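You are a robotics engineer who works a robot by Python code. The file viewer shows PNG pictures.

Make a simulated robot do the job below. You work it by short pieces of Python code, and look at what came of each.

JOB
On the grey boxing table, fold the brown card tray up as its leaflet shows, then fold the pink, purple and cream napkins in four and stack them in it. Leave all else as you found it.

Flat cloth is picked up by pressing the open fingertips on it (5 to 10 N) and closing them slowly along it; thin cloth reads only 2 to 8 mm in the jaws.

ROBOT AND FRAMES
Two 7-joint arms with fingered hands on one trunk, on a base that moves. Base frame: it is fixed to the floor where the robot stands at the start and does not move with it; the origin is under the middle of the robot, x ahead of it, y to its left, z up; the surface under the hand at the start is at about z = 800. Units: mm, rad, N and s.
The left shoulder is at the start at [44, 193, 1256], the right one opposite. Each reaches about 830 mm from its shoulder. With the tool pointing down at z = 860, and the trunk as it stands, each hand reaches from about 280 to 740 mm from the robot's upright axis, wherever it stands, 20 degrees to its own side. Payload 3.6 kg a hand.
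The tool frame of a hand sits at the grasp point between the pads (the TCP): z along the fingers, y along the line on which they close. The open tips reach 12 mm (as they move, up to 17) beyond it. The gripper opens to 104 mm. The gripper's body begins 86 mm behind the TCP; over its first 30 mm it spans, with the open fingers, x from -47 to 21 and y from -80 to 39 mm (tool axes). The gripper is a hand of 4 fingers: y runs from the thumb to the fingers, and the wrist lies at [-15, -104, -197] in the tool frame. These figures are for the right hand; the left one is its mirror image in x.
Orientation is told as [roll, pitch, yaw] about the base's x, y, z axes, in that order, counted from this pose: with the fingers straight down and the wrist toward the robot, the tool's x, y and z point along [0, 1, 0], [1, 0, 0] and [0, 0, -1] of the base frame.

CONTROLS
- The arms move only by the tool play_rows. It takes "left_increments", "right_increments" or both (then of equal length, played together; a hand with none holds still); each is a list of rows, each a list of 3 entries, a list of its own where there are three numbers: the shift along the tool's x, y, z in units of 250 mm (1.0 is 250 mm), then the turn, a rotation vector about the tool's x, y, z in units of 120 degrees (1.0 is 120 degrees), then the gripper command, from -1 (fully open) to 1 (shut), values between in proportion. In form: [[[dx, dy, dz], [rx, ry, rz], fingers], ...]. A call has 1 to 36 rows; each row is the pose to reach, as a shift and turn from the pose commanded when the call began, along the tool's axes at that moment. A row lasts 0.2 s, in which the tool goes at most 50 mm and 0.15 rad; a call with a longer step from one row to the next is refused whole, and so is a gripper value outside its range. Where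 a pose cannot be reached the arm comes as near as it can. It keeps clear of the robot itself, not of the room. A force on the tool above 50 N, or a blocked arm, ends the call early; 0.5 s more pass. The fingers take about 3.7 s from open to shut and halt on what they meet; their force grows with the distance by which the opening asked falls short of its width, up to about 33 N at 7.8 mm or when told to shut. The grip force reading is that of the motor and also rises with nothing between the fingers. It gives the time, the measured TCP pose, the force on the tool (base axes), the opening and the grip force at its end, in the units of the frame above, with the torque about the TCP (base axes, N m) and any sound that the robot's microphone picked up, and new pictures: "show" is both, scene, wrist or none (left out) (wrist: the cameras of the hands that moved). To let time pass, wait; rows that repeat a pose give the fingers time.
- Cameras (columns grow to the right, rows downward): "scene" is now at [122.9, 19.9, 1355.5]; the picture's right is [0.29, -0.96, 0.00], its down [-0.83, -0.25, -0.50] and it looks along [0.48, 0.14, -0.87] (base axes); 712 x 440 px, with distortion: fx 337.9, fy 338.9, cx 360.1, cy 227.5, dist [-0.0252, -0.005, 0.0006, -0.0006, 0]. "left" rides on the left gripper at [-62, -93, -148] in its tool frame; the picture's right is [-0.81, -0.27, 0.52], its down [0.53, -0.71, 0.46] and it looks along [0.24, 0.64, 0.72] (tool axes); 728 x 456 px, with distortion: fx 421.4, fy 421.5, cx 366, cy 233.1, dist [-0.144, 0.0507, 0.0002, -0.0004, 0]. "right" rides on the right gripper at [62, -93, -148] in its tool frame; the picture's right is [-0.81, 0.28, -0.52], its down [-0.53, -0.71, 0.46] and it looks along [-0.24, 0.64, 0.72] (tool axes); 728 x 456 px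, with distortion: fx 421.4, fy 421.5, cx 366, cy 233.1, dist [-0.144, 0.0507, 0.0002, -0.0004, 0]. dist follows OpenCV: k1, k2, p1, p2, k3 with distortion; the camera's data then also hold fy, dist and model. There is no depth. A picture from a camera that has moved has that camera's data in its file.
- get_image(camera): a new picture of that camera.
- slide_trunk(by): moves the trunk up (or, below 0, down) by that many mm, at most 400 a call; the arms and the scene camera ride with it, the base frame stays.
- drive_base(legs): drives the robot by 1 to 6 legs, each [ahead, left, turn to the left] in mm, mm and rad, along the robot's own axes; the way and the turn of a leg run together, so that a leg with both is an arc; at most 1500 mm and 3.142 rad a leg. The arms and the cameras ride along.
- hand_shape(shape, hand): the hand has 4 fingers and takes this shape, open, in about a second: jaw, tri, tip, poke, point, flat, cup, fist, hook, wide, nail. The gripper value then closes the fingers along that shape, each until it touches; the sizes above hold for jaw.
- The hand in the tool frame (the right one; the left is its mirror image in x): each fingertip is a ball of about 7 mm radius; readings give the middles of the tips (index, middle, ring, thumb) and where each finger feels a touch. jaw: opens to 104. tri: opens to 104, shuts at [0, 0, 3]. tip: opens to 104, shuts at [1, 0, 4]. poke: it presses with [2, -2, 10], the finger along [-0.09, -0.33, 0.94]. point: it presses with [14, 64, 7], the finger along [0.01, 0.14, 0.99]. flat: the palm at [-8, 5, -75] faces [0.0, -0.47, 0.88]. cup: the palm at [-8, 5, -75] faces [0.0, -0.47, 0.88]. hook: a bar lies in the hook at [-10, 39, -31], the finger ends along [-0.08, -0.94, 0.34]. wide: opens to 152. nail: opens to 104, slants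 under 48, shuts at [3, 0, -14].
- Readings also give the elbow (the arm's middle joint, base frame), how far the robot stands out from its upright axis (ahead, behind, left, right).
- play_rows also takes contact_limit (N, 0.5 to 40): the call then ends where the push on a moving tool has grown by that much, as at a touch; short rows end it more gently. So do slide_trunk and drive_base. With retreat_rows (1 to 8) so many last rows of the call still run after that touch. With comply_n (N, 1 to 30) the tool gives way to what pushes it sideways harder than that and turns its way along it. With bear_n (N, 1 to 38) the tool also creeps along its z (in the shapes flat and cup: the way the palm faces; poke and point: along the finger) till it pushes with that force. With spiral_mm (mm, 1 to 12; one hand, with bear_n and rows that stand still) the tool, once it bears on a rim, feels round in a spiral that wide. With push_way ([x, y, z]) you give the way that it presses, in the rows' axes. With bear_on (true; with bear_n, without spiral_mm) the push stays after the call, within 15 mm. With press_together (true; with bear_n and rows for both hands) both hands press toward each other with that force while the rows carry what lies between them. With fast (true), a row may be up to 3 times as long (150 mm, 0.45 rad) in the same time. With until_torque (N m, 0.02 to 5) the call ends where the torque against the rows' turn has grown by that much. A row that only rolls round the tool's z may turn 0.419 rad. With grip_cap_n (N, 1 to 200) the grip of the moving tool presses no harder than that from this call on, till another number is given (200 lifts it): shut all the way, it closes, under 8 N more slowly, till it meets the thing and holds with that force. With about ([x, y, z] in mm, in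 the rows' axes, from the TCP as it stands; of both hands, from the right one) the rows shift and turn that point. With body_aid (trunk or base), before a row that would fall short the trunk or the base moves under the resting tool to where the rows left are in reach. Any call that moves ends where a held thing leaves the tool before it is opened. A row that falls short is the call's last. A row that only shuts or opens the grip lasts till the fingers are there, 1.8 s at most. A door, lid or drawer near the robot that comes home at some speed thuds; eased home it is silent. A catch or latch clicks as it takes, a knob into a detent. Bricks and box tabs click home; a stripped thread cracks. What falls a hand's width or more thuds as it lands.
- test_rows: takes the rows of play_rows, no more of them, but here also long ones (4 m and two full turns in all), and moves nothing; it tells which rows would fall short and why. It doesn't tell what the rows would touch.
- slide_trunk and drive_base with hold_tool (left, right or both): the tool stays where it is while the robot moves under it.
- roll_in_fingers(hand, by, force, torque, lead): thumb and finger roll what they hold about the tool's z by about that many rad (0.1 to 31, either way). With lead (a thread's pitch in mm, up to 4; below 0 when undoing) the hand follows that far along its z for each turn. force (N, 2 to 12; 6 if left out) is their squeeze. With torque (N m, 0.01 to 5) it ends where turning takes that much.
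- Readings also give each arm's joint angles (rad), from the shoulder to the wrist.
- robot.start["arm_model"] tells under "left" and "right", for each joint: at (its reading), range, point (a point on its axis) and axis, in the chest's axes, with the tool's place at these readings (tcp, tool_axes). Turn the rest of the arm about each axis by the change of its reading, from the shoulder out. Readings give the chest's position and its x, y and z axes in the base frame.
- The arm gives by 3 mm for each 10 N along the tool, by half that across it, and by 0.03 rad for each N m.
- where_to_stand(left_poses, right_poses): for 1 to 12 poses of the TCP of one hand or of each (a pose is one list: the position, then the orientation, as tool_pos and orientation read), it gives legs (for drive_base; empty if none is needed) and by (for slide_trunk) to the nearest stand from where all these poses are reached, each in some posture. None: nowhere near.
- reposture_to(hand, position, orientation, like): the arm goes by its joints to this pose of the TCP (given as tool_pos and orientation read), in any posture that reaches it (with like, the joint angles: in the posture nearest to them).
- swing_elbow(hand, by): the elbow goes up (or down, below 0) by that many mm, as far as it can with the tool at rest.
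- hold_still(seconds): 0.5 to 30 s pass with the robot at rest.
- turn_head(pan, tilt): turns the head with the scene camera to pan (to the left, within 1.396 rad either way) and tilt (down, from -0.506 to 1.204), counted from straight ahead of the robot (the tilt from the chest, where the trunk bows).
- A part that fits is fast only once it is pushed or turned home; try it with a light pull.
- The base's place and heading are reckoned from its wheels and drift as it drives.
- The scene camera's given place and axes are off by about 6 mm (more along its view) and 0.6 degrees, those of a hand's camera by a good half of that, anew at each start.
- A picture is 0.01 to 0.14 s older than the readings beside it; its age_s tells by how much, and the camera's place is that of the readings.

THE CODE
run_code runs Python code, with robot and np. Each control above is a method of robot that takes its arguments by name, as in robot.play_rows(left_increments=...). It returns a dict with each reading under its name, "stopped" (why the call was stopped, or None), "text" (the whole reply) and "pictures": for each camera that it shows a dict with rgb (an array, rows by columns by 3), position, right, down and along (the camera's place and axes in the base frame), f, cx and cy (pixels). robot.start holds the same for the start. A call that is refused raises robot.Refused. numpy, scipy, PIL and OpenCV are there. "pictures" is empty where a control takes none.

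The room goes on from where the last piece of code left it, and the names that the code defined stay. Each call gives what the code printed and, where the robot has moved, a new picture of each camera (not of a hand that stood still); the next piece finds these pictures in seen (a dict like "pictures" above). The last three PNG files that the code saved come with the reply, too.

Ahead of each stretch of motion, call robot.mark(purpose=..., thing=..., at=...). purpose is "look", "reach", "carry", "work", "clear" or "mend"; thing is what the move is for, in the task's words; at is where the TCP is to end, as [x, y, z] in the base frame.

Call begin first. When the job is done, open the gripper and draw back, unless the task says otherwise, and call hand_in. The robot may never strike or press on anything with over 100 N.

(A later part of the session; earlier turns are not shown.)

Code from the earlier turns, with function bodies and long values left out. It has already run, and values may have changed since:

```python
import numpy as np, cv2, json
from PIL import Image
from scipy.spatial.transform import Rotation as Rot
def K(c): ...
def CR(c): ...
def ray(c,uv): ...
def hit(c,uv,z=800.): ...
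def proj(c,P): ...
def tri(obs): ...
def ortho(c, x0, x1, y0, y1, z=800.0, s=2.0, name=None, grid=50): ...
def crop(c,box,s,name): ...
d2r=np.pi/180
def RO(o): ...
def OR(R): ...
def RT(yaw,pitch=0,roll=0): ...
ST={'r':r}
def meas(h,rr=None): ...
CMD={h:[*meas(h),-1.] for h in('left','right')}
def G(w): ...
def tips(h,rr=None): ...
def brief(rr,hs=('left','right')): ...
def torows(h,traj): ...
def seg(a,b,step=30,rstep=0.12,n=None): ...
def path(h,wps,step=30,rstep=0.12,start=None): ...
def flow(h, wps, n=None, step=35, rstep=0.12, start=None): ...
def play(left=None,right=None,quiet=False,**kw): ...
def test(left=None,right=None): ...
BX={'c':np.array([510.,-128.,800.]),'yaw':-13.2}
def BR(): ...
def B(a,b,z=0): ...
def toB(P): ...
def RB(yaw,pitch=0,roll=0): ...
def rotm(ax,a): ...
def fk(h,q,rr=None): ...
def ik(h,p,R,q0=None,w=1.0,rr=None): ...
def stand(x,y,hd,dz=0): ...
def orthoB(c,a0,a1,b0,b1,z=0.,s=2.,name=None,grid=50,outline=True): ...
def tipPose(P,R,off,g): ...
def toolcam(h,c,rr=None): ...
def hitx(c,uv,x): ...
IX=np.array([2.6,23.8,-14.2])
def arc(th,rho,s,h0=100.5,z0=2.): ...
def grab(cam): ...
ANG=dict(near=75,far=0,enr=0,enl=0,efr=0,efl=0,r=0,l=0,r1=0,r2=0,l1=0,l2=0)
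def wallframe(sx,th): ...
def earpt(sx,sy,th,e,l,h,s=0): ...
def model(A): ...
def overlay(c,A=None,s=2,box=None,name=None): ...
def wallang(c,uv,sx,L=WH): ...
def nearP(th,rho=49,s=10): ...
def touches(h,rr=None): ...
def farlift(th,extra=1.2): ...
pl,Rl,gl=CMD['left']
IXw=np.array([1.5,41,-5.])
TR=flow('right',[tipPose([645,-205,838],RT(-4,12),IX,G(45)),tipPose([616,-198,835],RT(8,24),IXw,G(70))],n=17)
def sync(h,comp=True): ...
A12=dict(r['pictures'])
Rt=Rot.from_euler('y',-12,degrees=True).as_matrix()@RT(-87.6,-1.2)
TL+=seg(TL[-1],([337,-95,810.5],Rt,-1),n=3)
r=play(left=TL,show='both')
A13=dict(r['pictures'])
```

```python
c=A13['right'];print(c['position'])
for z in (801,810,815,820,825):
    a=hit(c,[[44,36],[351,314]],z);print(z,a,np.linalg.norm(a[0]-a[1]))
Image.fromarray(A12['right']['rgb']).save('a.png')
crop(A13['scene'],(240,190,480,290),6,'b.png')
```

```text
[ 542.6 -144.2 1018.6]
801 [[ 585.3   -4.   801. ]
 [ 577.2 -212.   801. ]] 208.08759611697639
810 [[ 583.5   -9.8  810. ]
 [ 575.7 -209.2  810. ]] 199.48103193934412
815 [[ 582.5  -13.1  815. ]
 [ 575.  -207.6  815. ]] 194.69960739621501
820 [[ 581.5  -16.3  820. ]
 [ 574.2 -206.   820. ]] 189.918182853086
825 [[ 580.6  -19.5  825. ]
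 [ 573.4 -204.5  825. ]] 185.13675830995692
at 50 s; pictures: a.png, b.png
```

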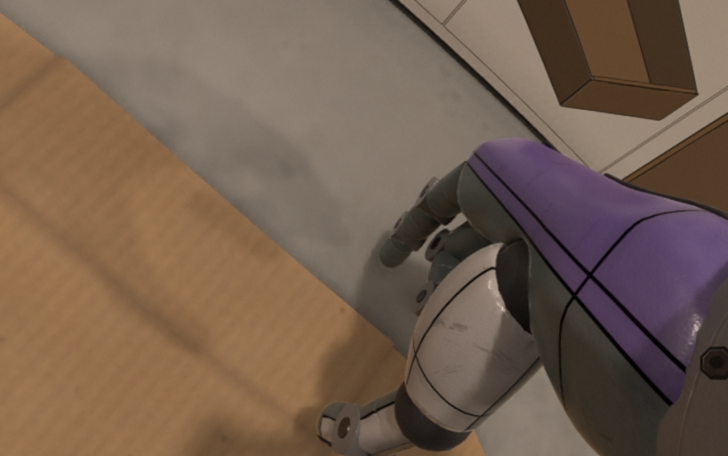

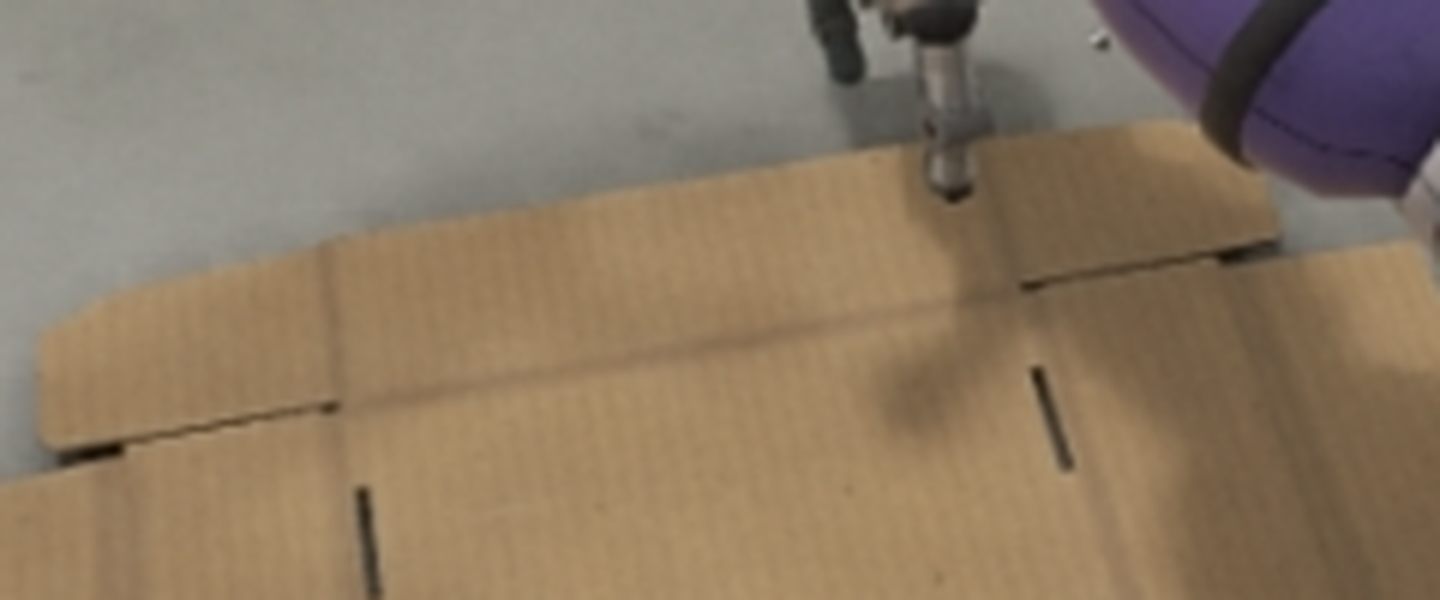

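```python
sync('right');g=G(44);IX44=np.array([2,28,-14.])
Rf=RT(8,22)
robot.mark(purpose='reach',thing='underside of the far long wall',at=tipPose([571,-192,811.5],Rf,IX44,g)[0].tolist())
pr=CMD['right'][0]
TR=seg(tuple(CMD['right']),(pr+[0,2,-9],Rf,g),n=4)
TR+=seg(TR[-1],(pr+[0,3,-14],Rf,g),n=2)
TR+=seg(TR[-1],tipPose([595,-192,813],Rf,IX44,g),n=4)
TL=seg(tuple(CMD['left']),(CMD['left'][0]+[0,0,-1.6],Rt,-1),n=3)
r=play(left=TL,right=TR,show='both');print(r['right_fingertips'],tips('right'),touches('right'),touches('left'))
A14=dict(r['pictures'])
```

```text
t 53.8 stopped: None
  left [336.5 -94.3 808.9] rpy [ 11.7  -1.2 -87.7] F [-0.2  0.1  2.5] T [0.13, 0.04, -0.01] w 90.7 gf 0.0
  right [ 563.4 -198.2  810.3] rpy [ 0.2 22.1  8. ] F [0.  0.2 0.2] T [-0.02, -0.03, 0.0] w 44.6 gf 0.0
  > left_touch: [-, [7.7, 62.8, 11.3], -, [-4.6, -61.2, 8.9]]
  > right_touch: [-, [-9.4, 5.9, -23.8], -, -]
  > left joints allow a turn about the tool's z of: [4.363, -0.524]
  > right joints allow a turn about the tool's z of: [1.222, -0.873]
[[0.6, 30.2, -13.0], [-8.6, -4.2, -48.0], [-24.4, -7.1, -55.4], [0.6, -30.3, -14.6]] [[ 595.9 -193.1  811. ]
 [ 578.7 -204.9  856.3]
 [ 580.9 -220.6  864.2]
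 [ 541.  -200.8  835.2]] [None, [157.7, -78.3, 31.1], None, None] [None, [-73.5, -34.4, 1.7], None, [-93.5, 88.6, -1.0]]
at 55 s; pictures: scene, right
```

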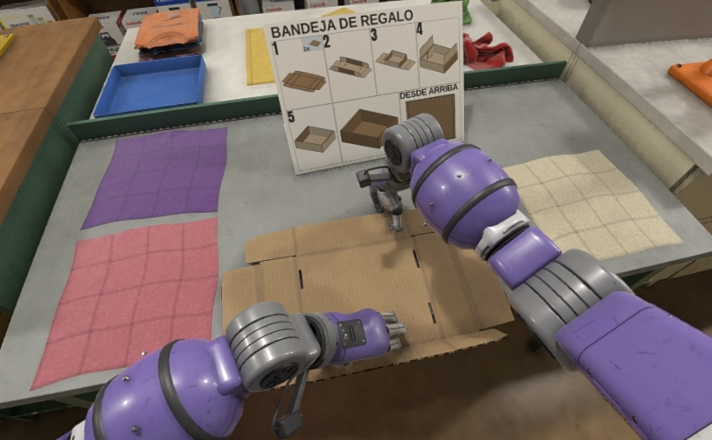

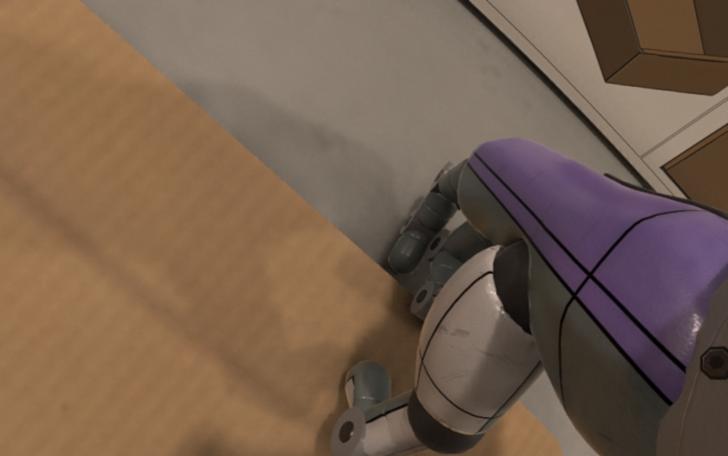

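```python
IX44=np.array([0.6,30,-13.5]);sync('right');sync('left')
pl=CMD['left'][0].copy()
TR=seg(tuple(CMD['right']),tipPose([592,-192.5,812],Rf,IX44,g),n=2)
TR+=seg(TR[-1],tipPose([569,-192,811.5],Rf,IX44,g),n=4)
TL=seg(tuple(CMD['left']),(pl+[0,0,0.9],Rt,-1),n=2)
r=play(left=TL,right=TR,show='wrist');print(tips('right'),touches('right'),touches('left'))
Image.fromarray(r['pictures']['right']['rgb']).save('a.png')
```

```text
t 58.2 stopped: None
  left [336.2 -94.2 810. ] rpy [ 12.   -1.4 -87.6] F [-1.4  0.8  3.2] T [0.2, 0.04, 0.08] w 90.2 gf 0.0
  right [ 537.4 -199.   810.7] rpy [-0.2 21.9  8. ] F [ 1.6 -1.6  0.1] T [0.05, -0.04, -0.04] w 45.1 gf 0.1
  > left_touch: [-, -, -, [-6.6, -62.6, 8.6]]
  > right_touch: [[0.2, 28.6, -20.4], [-10.6, 26.7, -21.2], -, -]
  > left joints allow a turn about the tool's z of: [2.269, -0.524]
  > right joints allow a turn about the tool's z of: [1.571, -1.047]
[[ 569.6 -193.   812.5]
 [ 553.6 -205.6  855.6]
 [ 554.7 -221.   864.8]
 [ 514.9 -201.5  835.5]] [[149.6, -66.9, 20.0], [149.9, -77.7, 21.4], None, None] [None, None, None, [-96.0, 89.9, -0.3]]
at 59 s; pictures: scene, right, a.png
```

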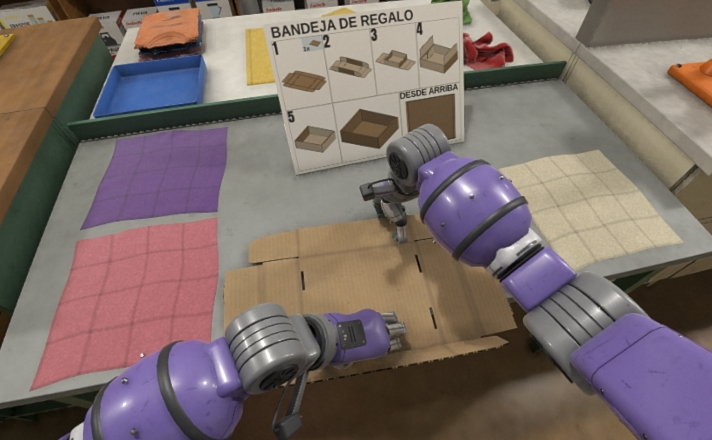

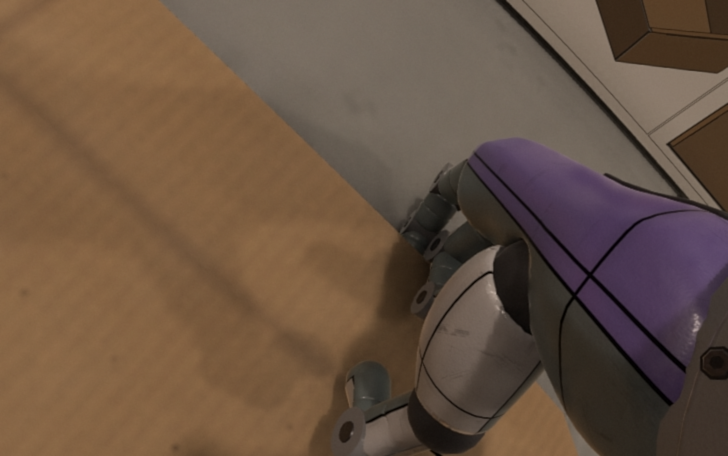

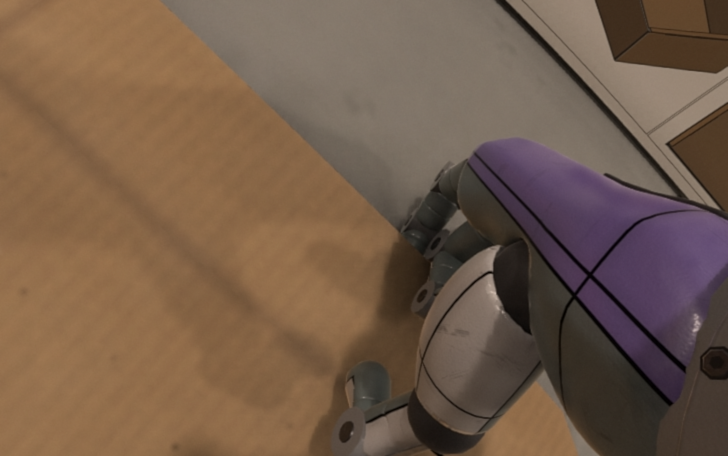

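```python
A15=dict(seen)
orthoB(A15['scene'],-160,200,-280,280,z=10,s=2.4,name='a.png');
print(hit(A15['right'],[[170,10],[280,117],[390,222]],821))
```

```text
[[ 578.2  -55.   821. ]
 [ 574.8 -117.2  821. ]
 [ 572.4 -181.2  821. ]]
at 59 s; pictures: a.png
```

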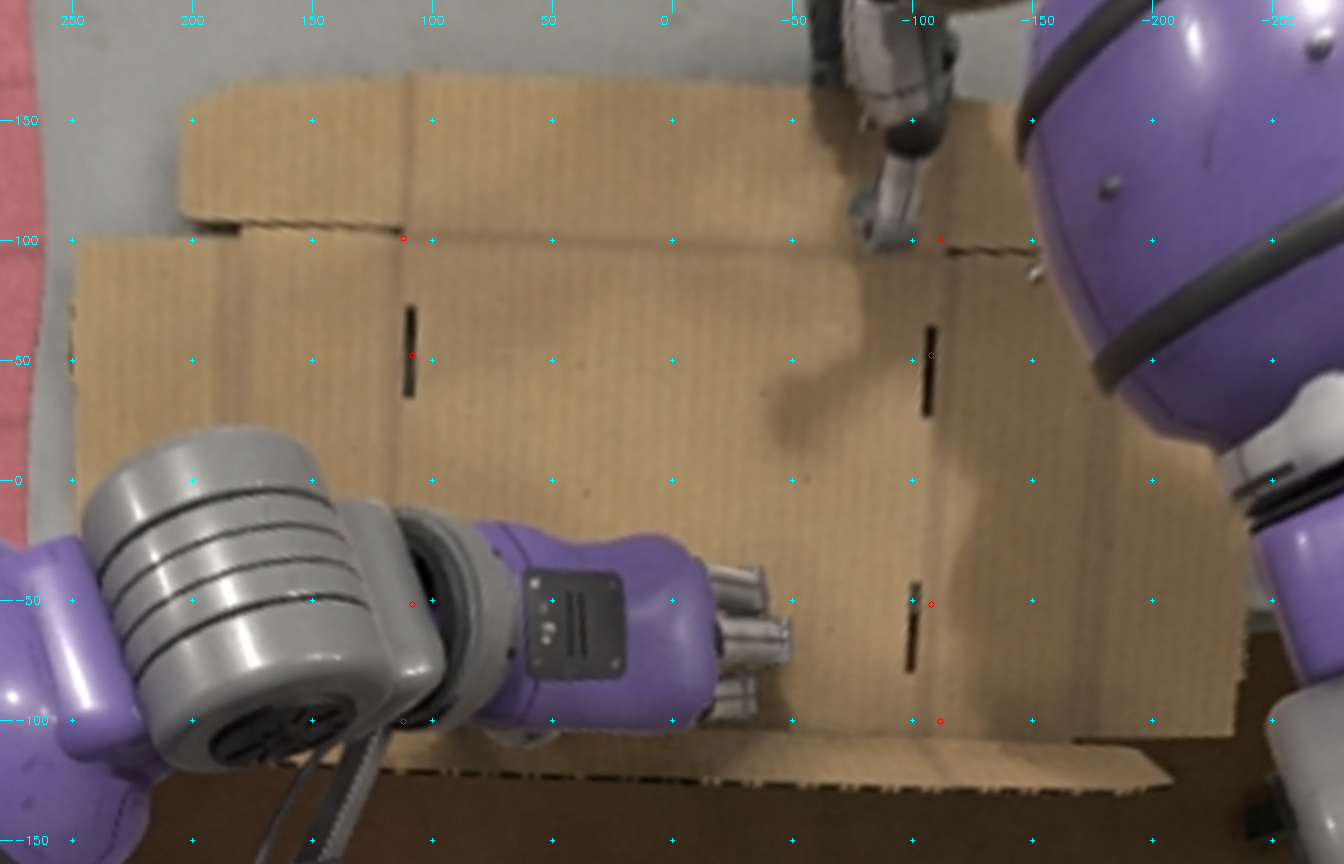

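```python
BX['c']=np.array([414.5,-125.5,799.]);BX['yaw']=-2.8
sync('left');pl=CMD['left'][0].copy()
robot.mark(purpose='reach',thing='floor of the card tray, to hold it down',at=B(8,30,14).tolist())
Rh=RB(-90,-0.8)
TL=flow('left',[(pl+[3,0,11],Rt,-1),(B(-30,30,32),RB(-89,-1,5),-1),(B(8,30,25),Rh,-1)],step=20,n=8)
r=play(left=TL,quiet=True)
r=play(left=seg(tuple(CMD['left']),(B(8,30,15),Rh,-1),n=3)+[(B(8,30,15),Rh,-1)]*4,bear_n=20,bear_on=True,show='both')
brief(r,('right',));print(toB(tips('right')),touches('right'),touches('left'))
A16=dict(r['pictures']);Image.fromarray(grab('right')['rgb']).save('a.png')
orthoB(A16['left'],-180,180,-280,140,z=2.5,s=2.5,name='b.png');
```

```text
t 63.5 stopped: None
  left [426.  -97.9 812.5] rpy [  0.7  -2.4 -92.7] F [-1.8  7.  23.2] T [-0.63, -0.09, 0.04] w 100.4 gf 0.0
  > left_mean force: [-1.38, 5.56, 21.22]
  > left_still pressing with: 20
  > left_touch: [-, [8.6, 60.2, 11.9], -, [0.5, -61.9, 7.4]]
  > right_mean force: [-0.69, -0.78, -5.73]
  > right_touch: [[0.8, 27.1, -16.8], -, -, -]
  > left joints allow a turn about the tool's z of: [1.222, -1.396]
t 63.5 stopped: None
  right [ 535.7 -198.1  809. ] rpy [-0.2 22.3  8. ] F [-0.4 -1.1 -6.1] T [-0.02, 0.06, -0.05] w 44.6 gf 0.1
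  > left_mean force: [-1.38, 5.56, 21.22]
  > left_still pressing with: 20
  > left_touch: [-, [8.6, 60.2, 11.9], -, [0.5, -61.9, 7.4]]
  > right_mean force: [-0.69, -0.78, -5.73]
  > right_touch: [[0.8, 27.1, -16.8], -, -, -]
  > left joints allow a turn about the tool's z of: [1.222, -1.396]
[[156.4 -59.8  10.6]
 [140.3 -72.4  54.8]
 [143.4 -87.7  64. ]
 [102.4 -70.2  35. ]] [[155.3, -59.9, 15.3], None, None, None] [None, [19.0, -32.5, 4.2], None, [10.6, 89.7, 3.5]]
at 64 s; pictures: scene, left, a.png, b.png
```

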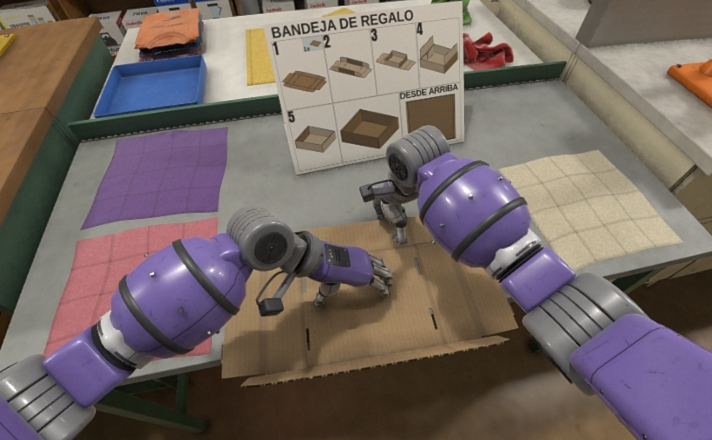

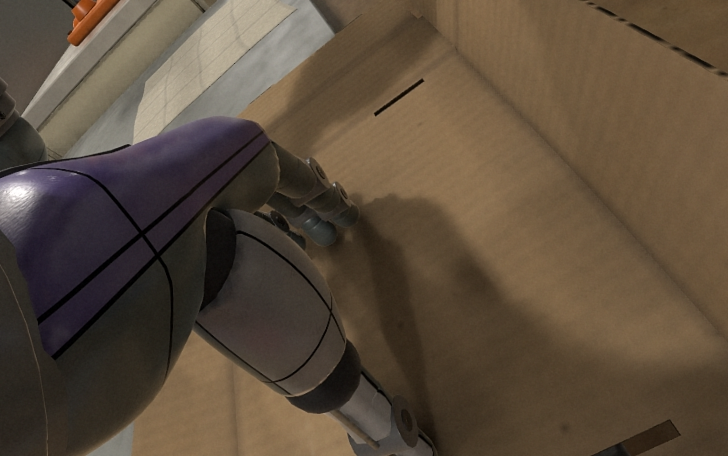

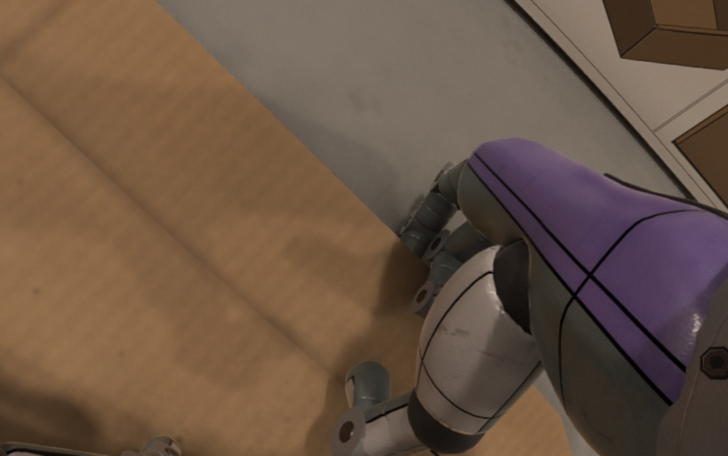

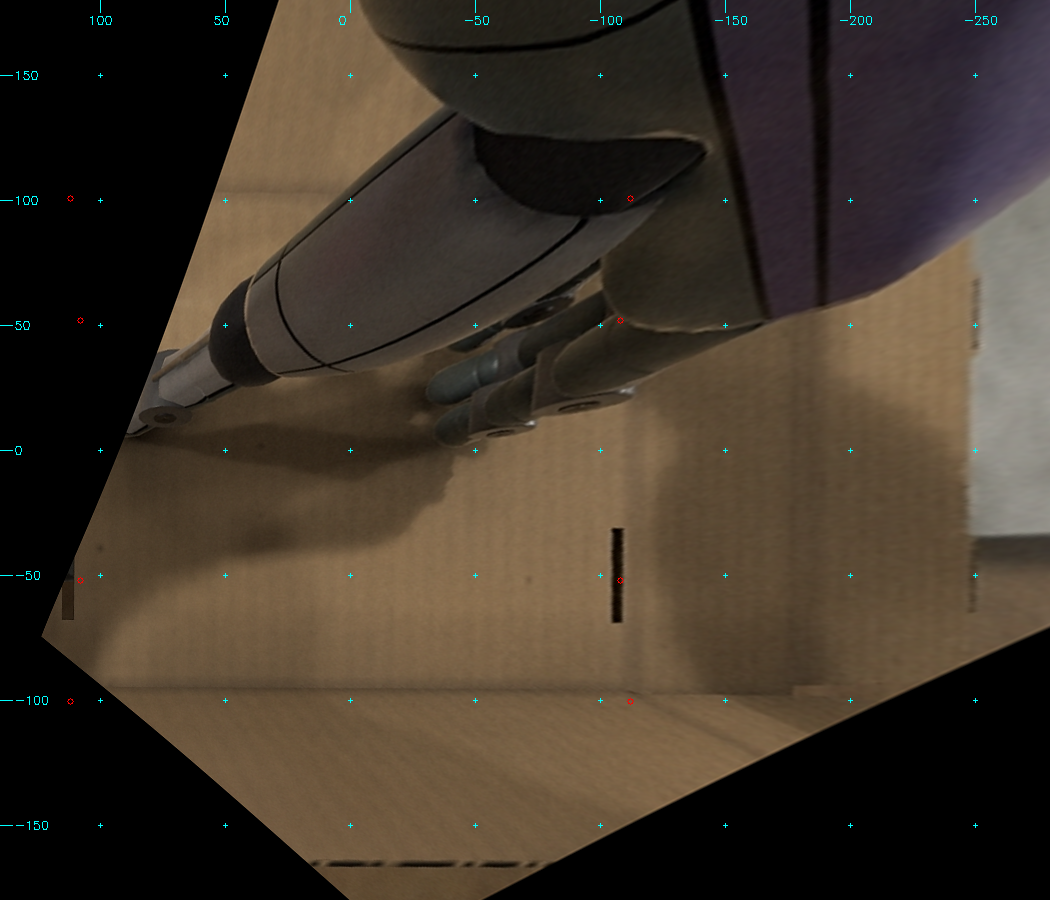

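```python
sync('right')
def farP(th,s=8.5):
    a,z=arc(th,np.interp(th,[15,30,60,90],[56.5,55,52,49]),s,h0=99.5,z0=1.5)
    return tipPose(B(a,np.interp(th,[15,130],[-60,-66]),z),RT(8,np.interp(th,[25,130],[22,2])),IX44,g)
robot.mark(purpose='work',thing='far long wall of the card tray',at=farP(130)[0].tolist())
T=[farP(t) for t in (22,28,35,43,52,61,70,80,90,100,109,117,124,129,132)]
test(right=T)
r=play(right=T+[T[-1]]*8,show='both');print(toB(tips('right')),touches('right'),touches('left'));A17=dict(r['pictures'])
r=play(right=[farP(t) for t in (122,108,94,82,72,64)],show='both');print(toB(tips('right')),touches('right'));A18=dict(r['pictures'])
ANG.update(near=62,far=71)
Image.fromarray(np.vstack([overlay(A17['right'],dict(ANG,far=130),s=1.3),overlay(A18['right'],s=1.3)])).save('a.png')
overlay(A18['scene'],s=4,box=(200,190,540,400),name='b.png');
```

```text
every row is in reach
right fingertips at the last pose, as now bent (base frame): [[484.0, -195.0, 843.0], [454.0, -209.0, 877.0], [453.0, -225.0, 885.0], [425.0, -203.0, 845.0]]
t 68.6 stopped: None
  right [ 456.3 -198.4  833.6] rpy [0.  1.2 8. ] F [2.4 1.  2.9] T [-0.03, -0.1, -0.03] w 44.0 gf 0.0
  > left_mean force: [-1.54, 1.2, 19.9]
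  > left_still pressing with: 20
  > left_touch: [-, [8.4, 62.6, 11.1], -, [-3.0, -65.1, 6.9]]
  > right_mean force: [2.96, 0.69, 1.28]
  > right_touch: [[5.1, 25.5, -5.8], -, -, -]
  > right joints allow a turn about the tool's z of: [1.92, -3.665]
[[ 74.  -64.9  48.2]
 [ 44.  -79.4  81.9]
 [ 44.1 -95.9  90.1]
 [ 15.7 -75.8  49.8]] [[69.5, -61.0, 39.9], None, None, None] [None, [18.2, -36.7, 3.8], None, [6.9, 91.1, 4.0]]
t 70.9 stopped: None
  right [ 510.1 -199.8  840.2] rpy [ 0.  14.2  8.2] F [ 1.  -2.   4.1] T [0.04, -0.16, -0.03] w 44.0 gf 0.0
  > left_still pressing with: 20
  > left_touch: [-, [8.9, 61.8, 11.1], -, [-3.4, -65.7, 7.6]]
  > right_touch: [-, [-11.0, 11.8, -23.5], -, -]
  > right joints allow a turn about the tool's z of: [2.094, -1.745]
[[130.1 -63.1  47.8]
 [108.7 -77.2  88.2]
 [110.4 -92.2  96.6]
 [ 73.7 -73.9  62.8]] [None, [118.1, -77.1, 61.1], None, None]
at 72 s; pictures: scene, right, left, a.png, b.png
```

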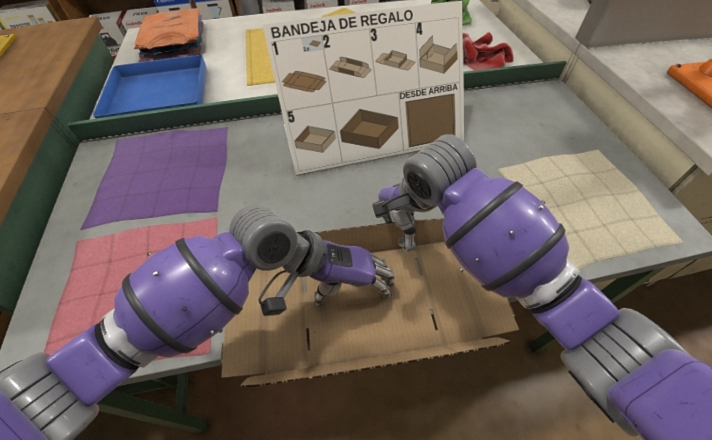

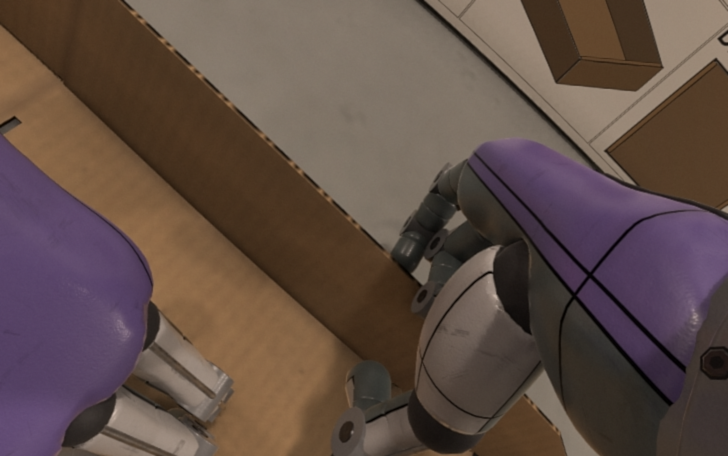

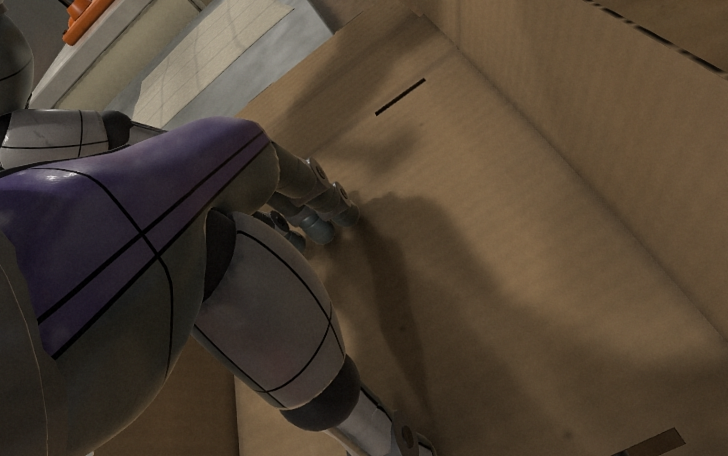

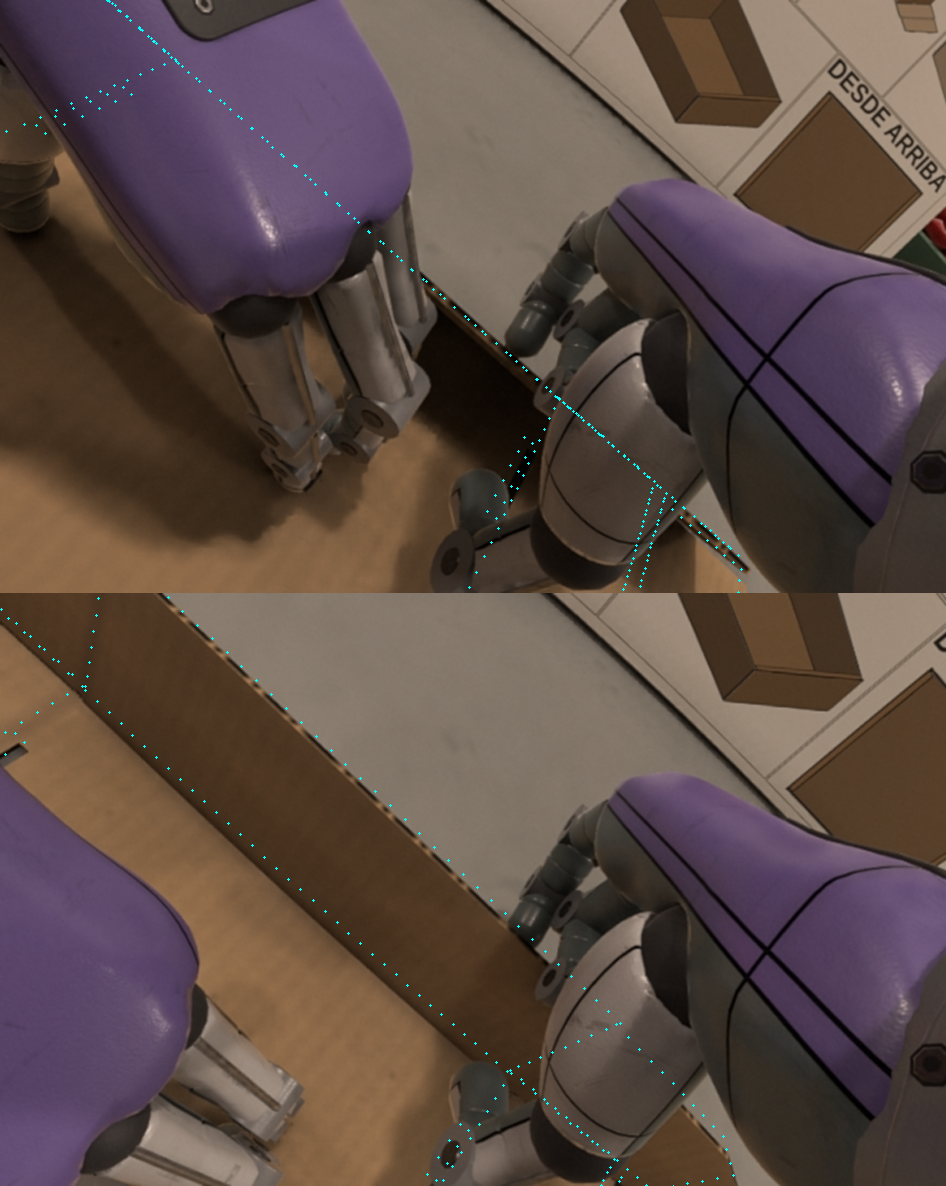

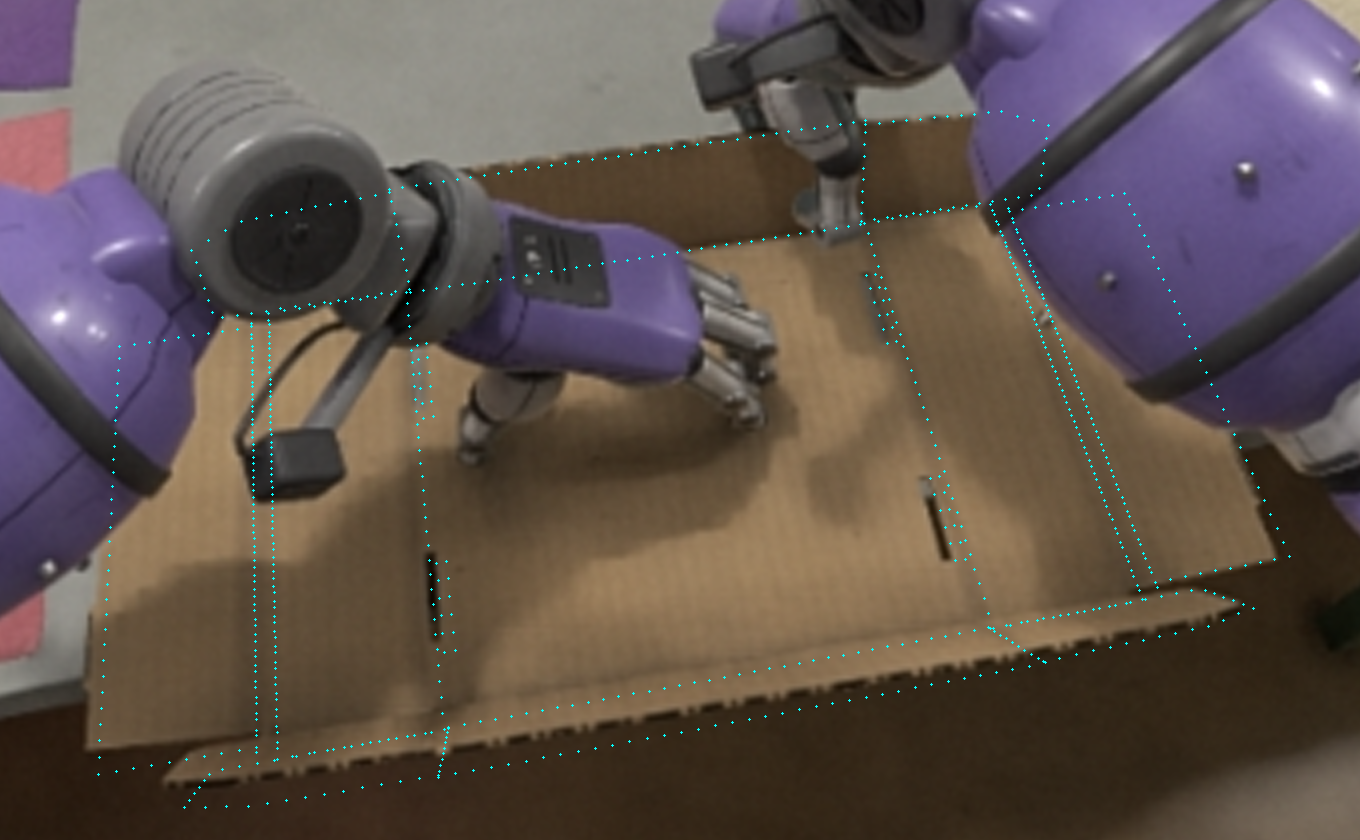

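```python
sync('right');IXO=np.array([0.5,57.5,3.]);THO=np.array([-0.4,-58.9,2.2])
def mir(h,v): v=np.array(v,float);return v*[-1,1,1] if h=='left' else v
def earPose(h,sx,e,th=75,l=60,hh=41,s=9,yaw=80,dz=0):
    sy=-1 if h=='right' else 1
    P=earpt(sx,sy,th,e,l,hh,s)+[0,0,dz]
    return tipPose(B(*P),RB(-sy*yaw,0),mir(h,IXO),-1)
pr,Rr,_=CMD['right']
robot.mark(purpose='reach',thing='far right ear of the card tray',at=earPose('right',1,0,s=20)[0].tolist())
T=flow('right',[(pr+[6,0,32],Rr,G(52)),earPose('right',1,0,th=70,s=24,yaw=52,dz=58),earPose('right',1,0,th=70,s=24,yaw=68)],n=15)
T2=[earPose('right',1,e,yaw=np.interp(e,[0,100],[70,85])) for e in (0,12,26,40,54,68,82,95,107,117,124,128,128)]
test(right=T+T2)
r=play(right=T,show='both');print(toB(tips('right')),touches('right'));A19=dict(r['pictures'])
overlay(A19['right'],name='a.png');
```

```text
every row is in reach
right fingertips at the last pose, as now bent (base frame): [[465.0, -237.0, 869.0], [469.0, -271.0, 902.0], [485.0, -277.0, 910.0], [457.0, -296.0, 870.0]]
t 76.7 stopped: None
  right [ 518.2 -355.2  832.2] rpy [-0.2 -0.2 65. ] F [-0.5 -0.3 -0.6] T [0.09, -0.08, -0.03] w 101.8 gf 0.1
  > left_still pressing with: 20
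  > left_touch: [-, [8.0, 60.6, 11.1], -, [-3.2, -64.7, 6.6]]
  > right joints allow a turn about the tool's z of: [3.84, -0.698]
[[ 135.7 -171.    30.8]
 [ 121.6 -230.6   80.2]
 [ 134.5 -240.3   88.6]
 [  92.  -278.5   30.6]] None
at 77 s; pictures: scene, right, a.png
```

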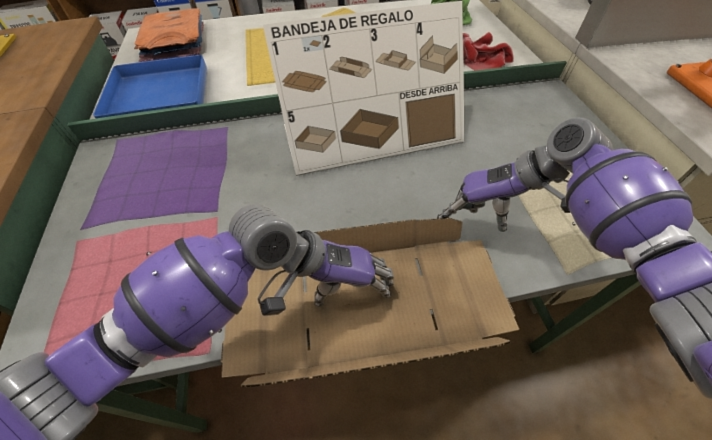

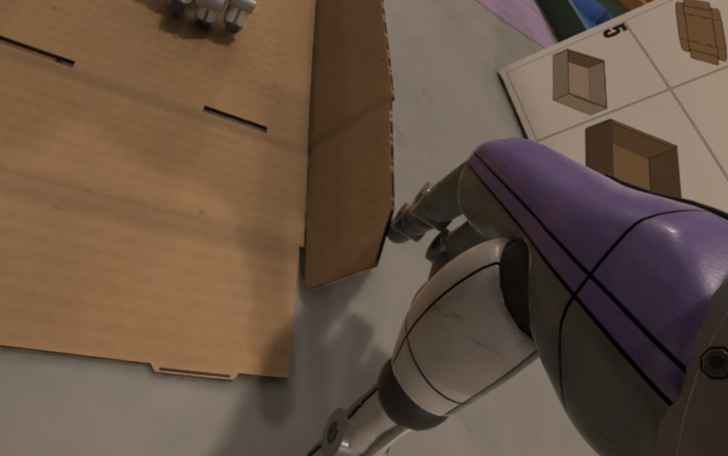

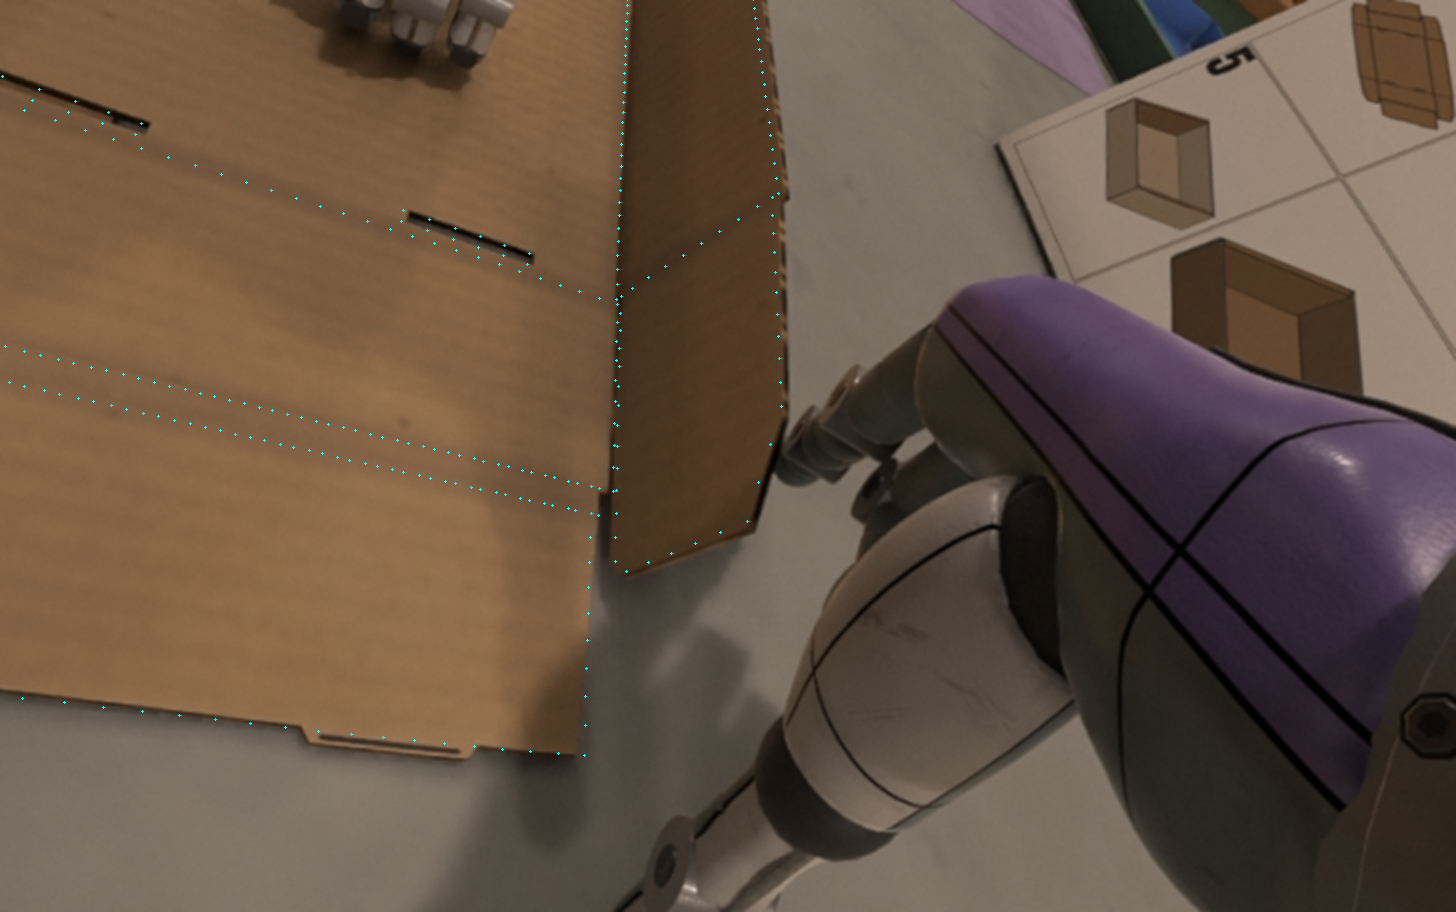

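```python
robot.mark(purpose='work',thing='far right ear of the card tray',at=T2[-1][0].tolist())
r=play(right=T2,show='both');print(toB(tips('right')),touches('right'));A20=dict(r['pictures'])
overlay(A20['right'],dict(ANG,far=72,efr=126),name='a.png');
```

```text
t 80.9 stopped: None
  right [ 461.9 -265.9  855.3] rpy [-0.3  0.  82. ] F [-0.7 -0.5  0.1] T [0.06, -0.06, -0.02] w 102.1 gf 0.1
  > left_still pressing with: 20
  > left_touch: [-, [7.8, 61.9, 12.2], -, [-3.2, -65.5, 6.9]]
  > right_touch: [[-4.0, 63.9, 6.6], -, -, -]
  > right joints allow a turn about the tool's z of: [3.316, -2.269]
[[  59.   -81.2   52.9]
 [  62.5 -141.7  103.3]
 [  77.6 -147.2  111.8]
 [  48.3 -196.3   53.9]] [[64.0, -74.6, 49.7], None, None, None]
at 81 s; pictures: scene, right, a.png
```

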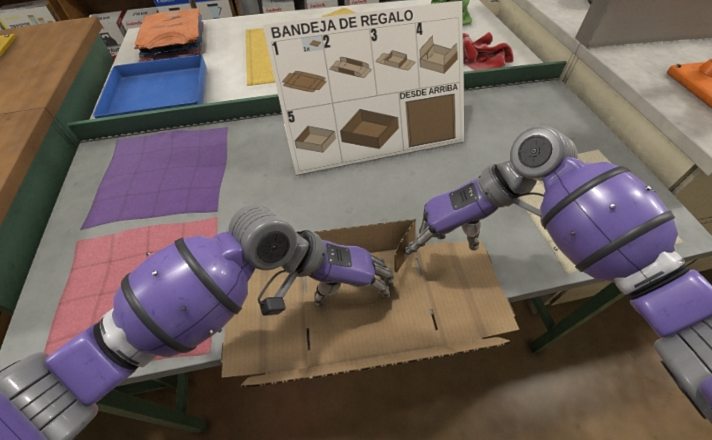

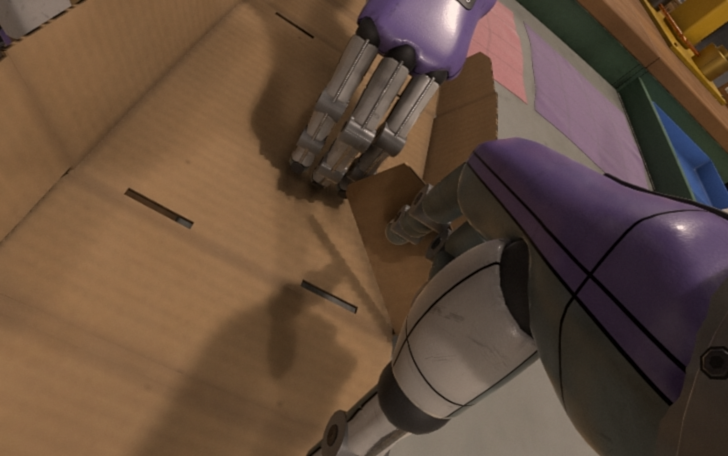

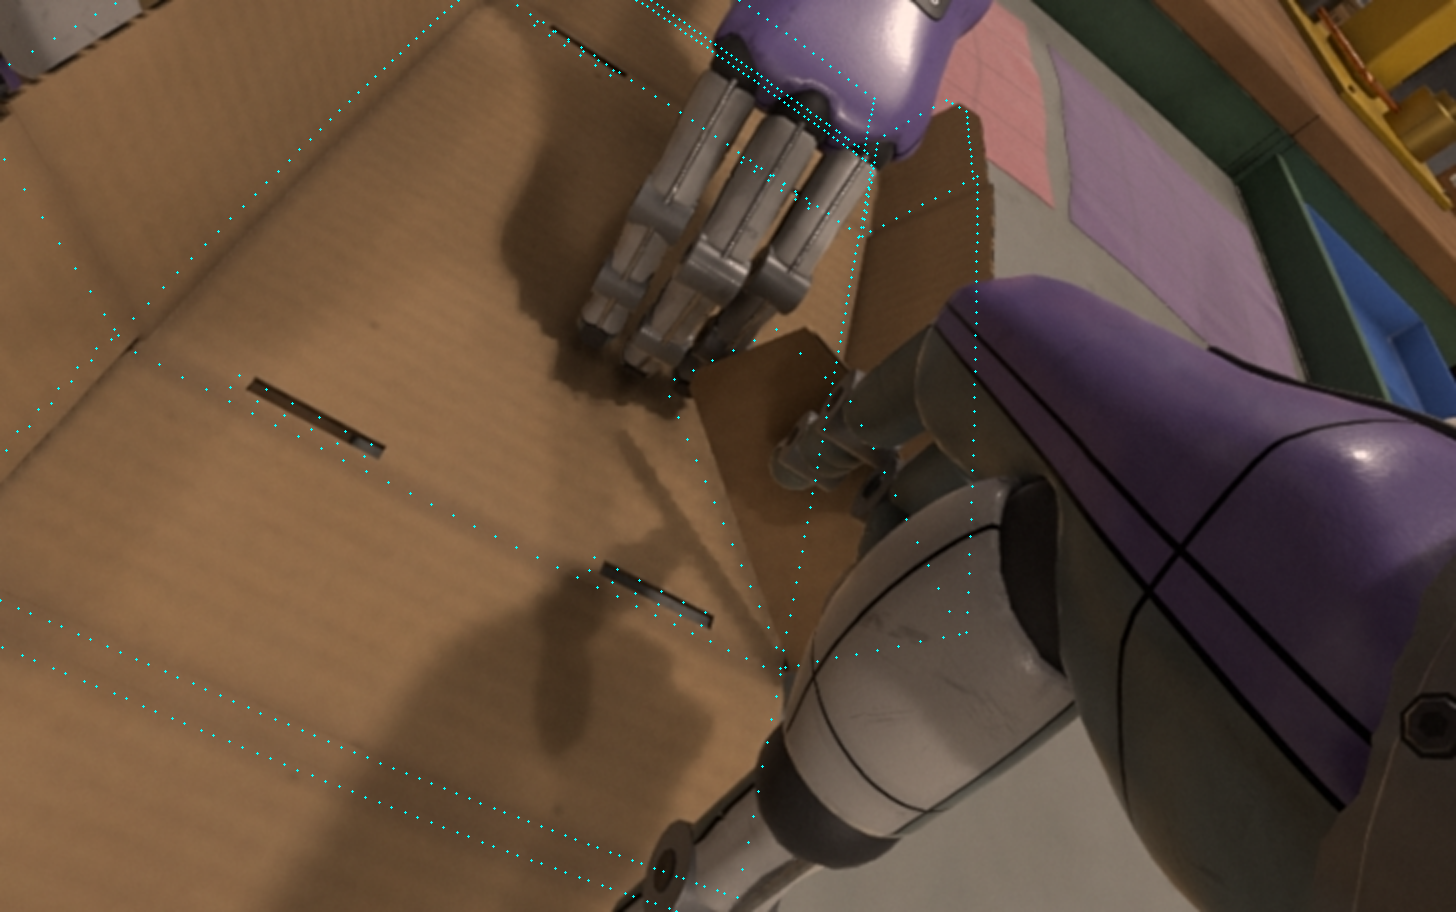

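```python
robot.mark(purpose='reach',thing='near right ear of the card tray',at=earPose('right',-1,0,th=65,s=22,yaw=85)[0].tolist())
def ixp(h,P,yaw):
    return tipPose(B(*P),RB(yaw if h=='right' else -yaw,0),mir(h,IXO),-1)
T=flow('right',[earPose('right',1,95,yaw=85,s=11),ixp('right',[42,-160,62],85),ixp('right',[-30,-180,74],85),ixp('right',[-125,-178,78],85),earPose('right',-1,0,th=63,s=24,yaw=85,dz=25),earPose('right',-1,0,th=63,s=22,yaw=85)],step=30)
T2=[earPose('right',-1,e,th=np.interp(e,[0,20,90,130],[66,72,70,66]),yaw=85) for e in (0,12,26,40,54,68,82,95,107,117,125,131,131)]
test(right=T+T2)
r=play(right=T,show='both');print(toB(tips('right')),touches('right'));A21=dict(r['pictures'])
ANG.update(far=69,efr=68)
overlay(A21['right'],name='a.png');overlay(A21['scene'],s=4,box=(200,190,540,400),name='b.png');
```

```text
every row is in reach
right fingertips at the last pose, as now bent (base frame): [[342.0, -196.0, 859.0], [342.0, -261.0, 907.0], [357.0, -267.0, 915.0], [325.0, -315.0, 858.0]]
t 85.7 stopped: None
  right [ 260.9 -345.5  827.4] rpy [-0.2  0.  82.2] F [-0.2  0.3 -0.7] T [0.01, -0.02, -0.01] w 98.6 gf 0.0
  > left_still pressing with: 20
  > left_touch: [-, [7.6, 62.5, 11.7], -, [-4.3, -65.1, 6.9]]
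  > right joints allow a turn about the tool's z of: [2.269, -3.142]
[[-137.2 -169.3   26.1]
 [-134.3 -231.    75.4]
 [-119.1 -236.4   83.9]
 [-148.4 -285.7   26. ]] None
at 86 s; pictures: scene, right, a.png, b.png
```

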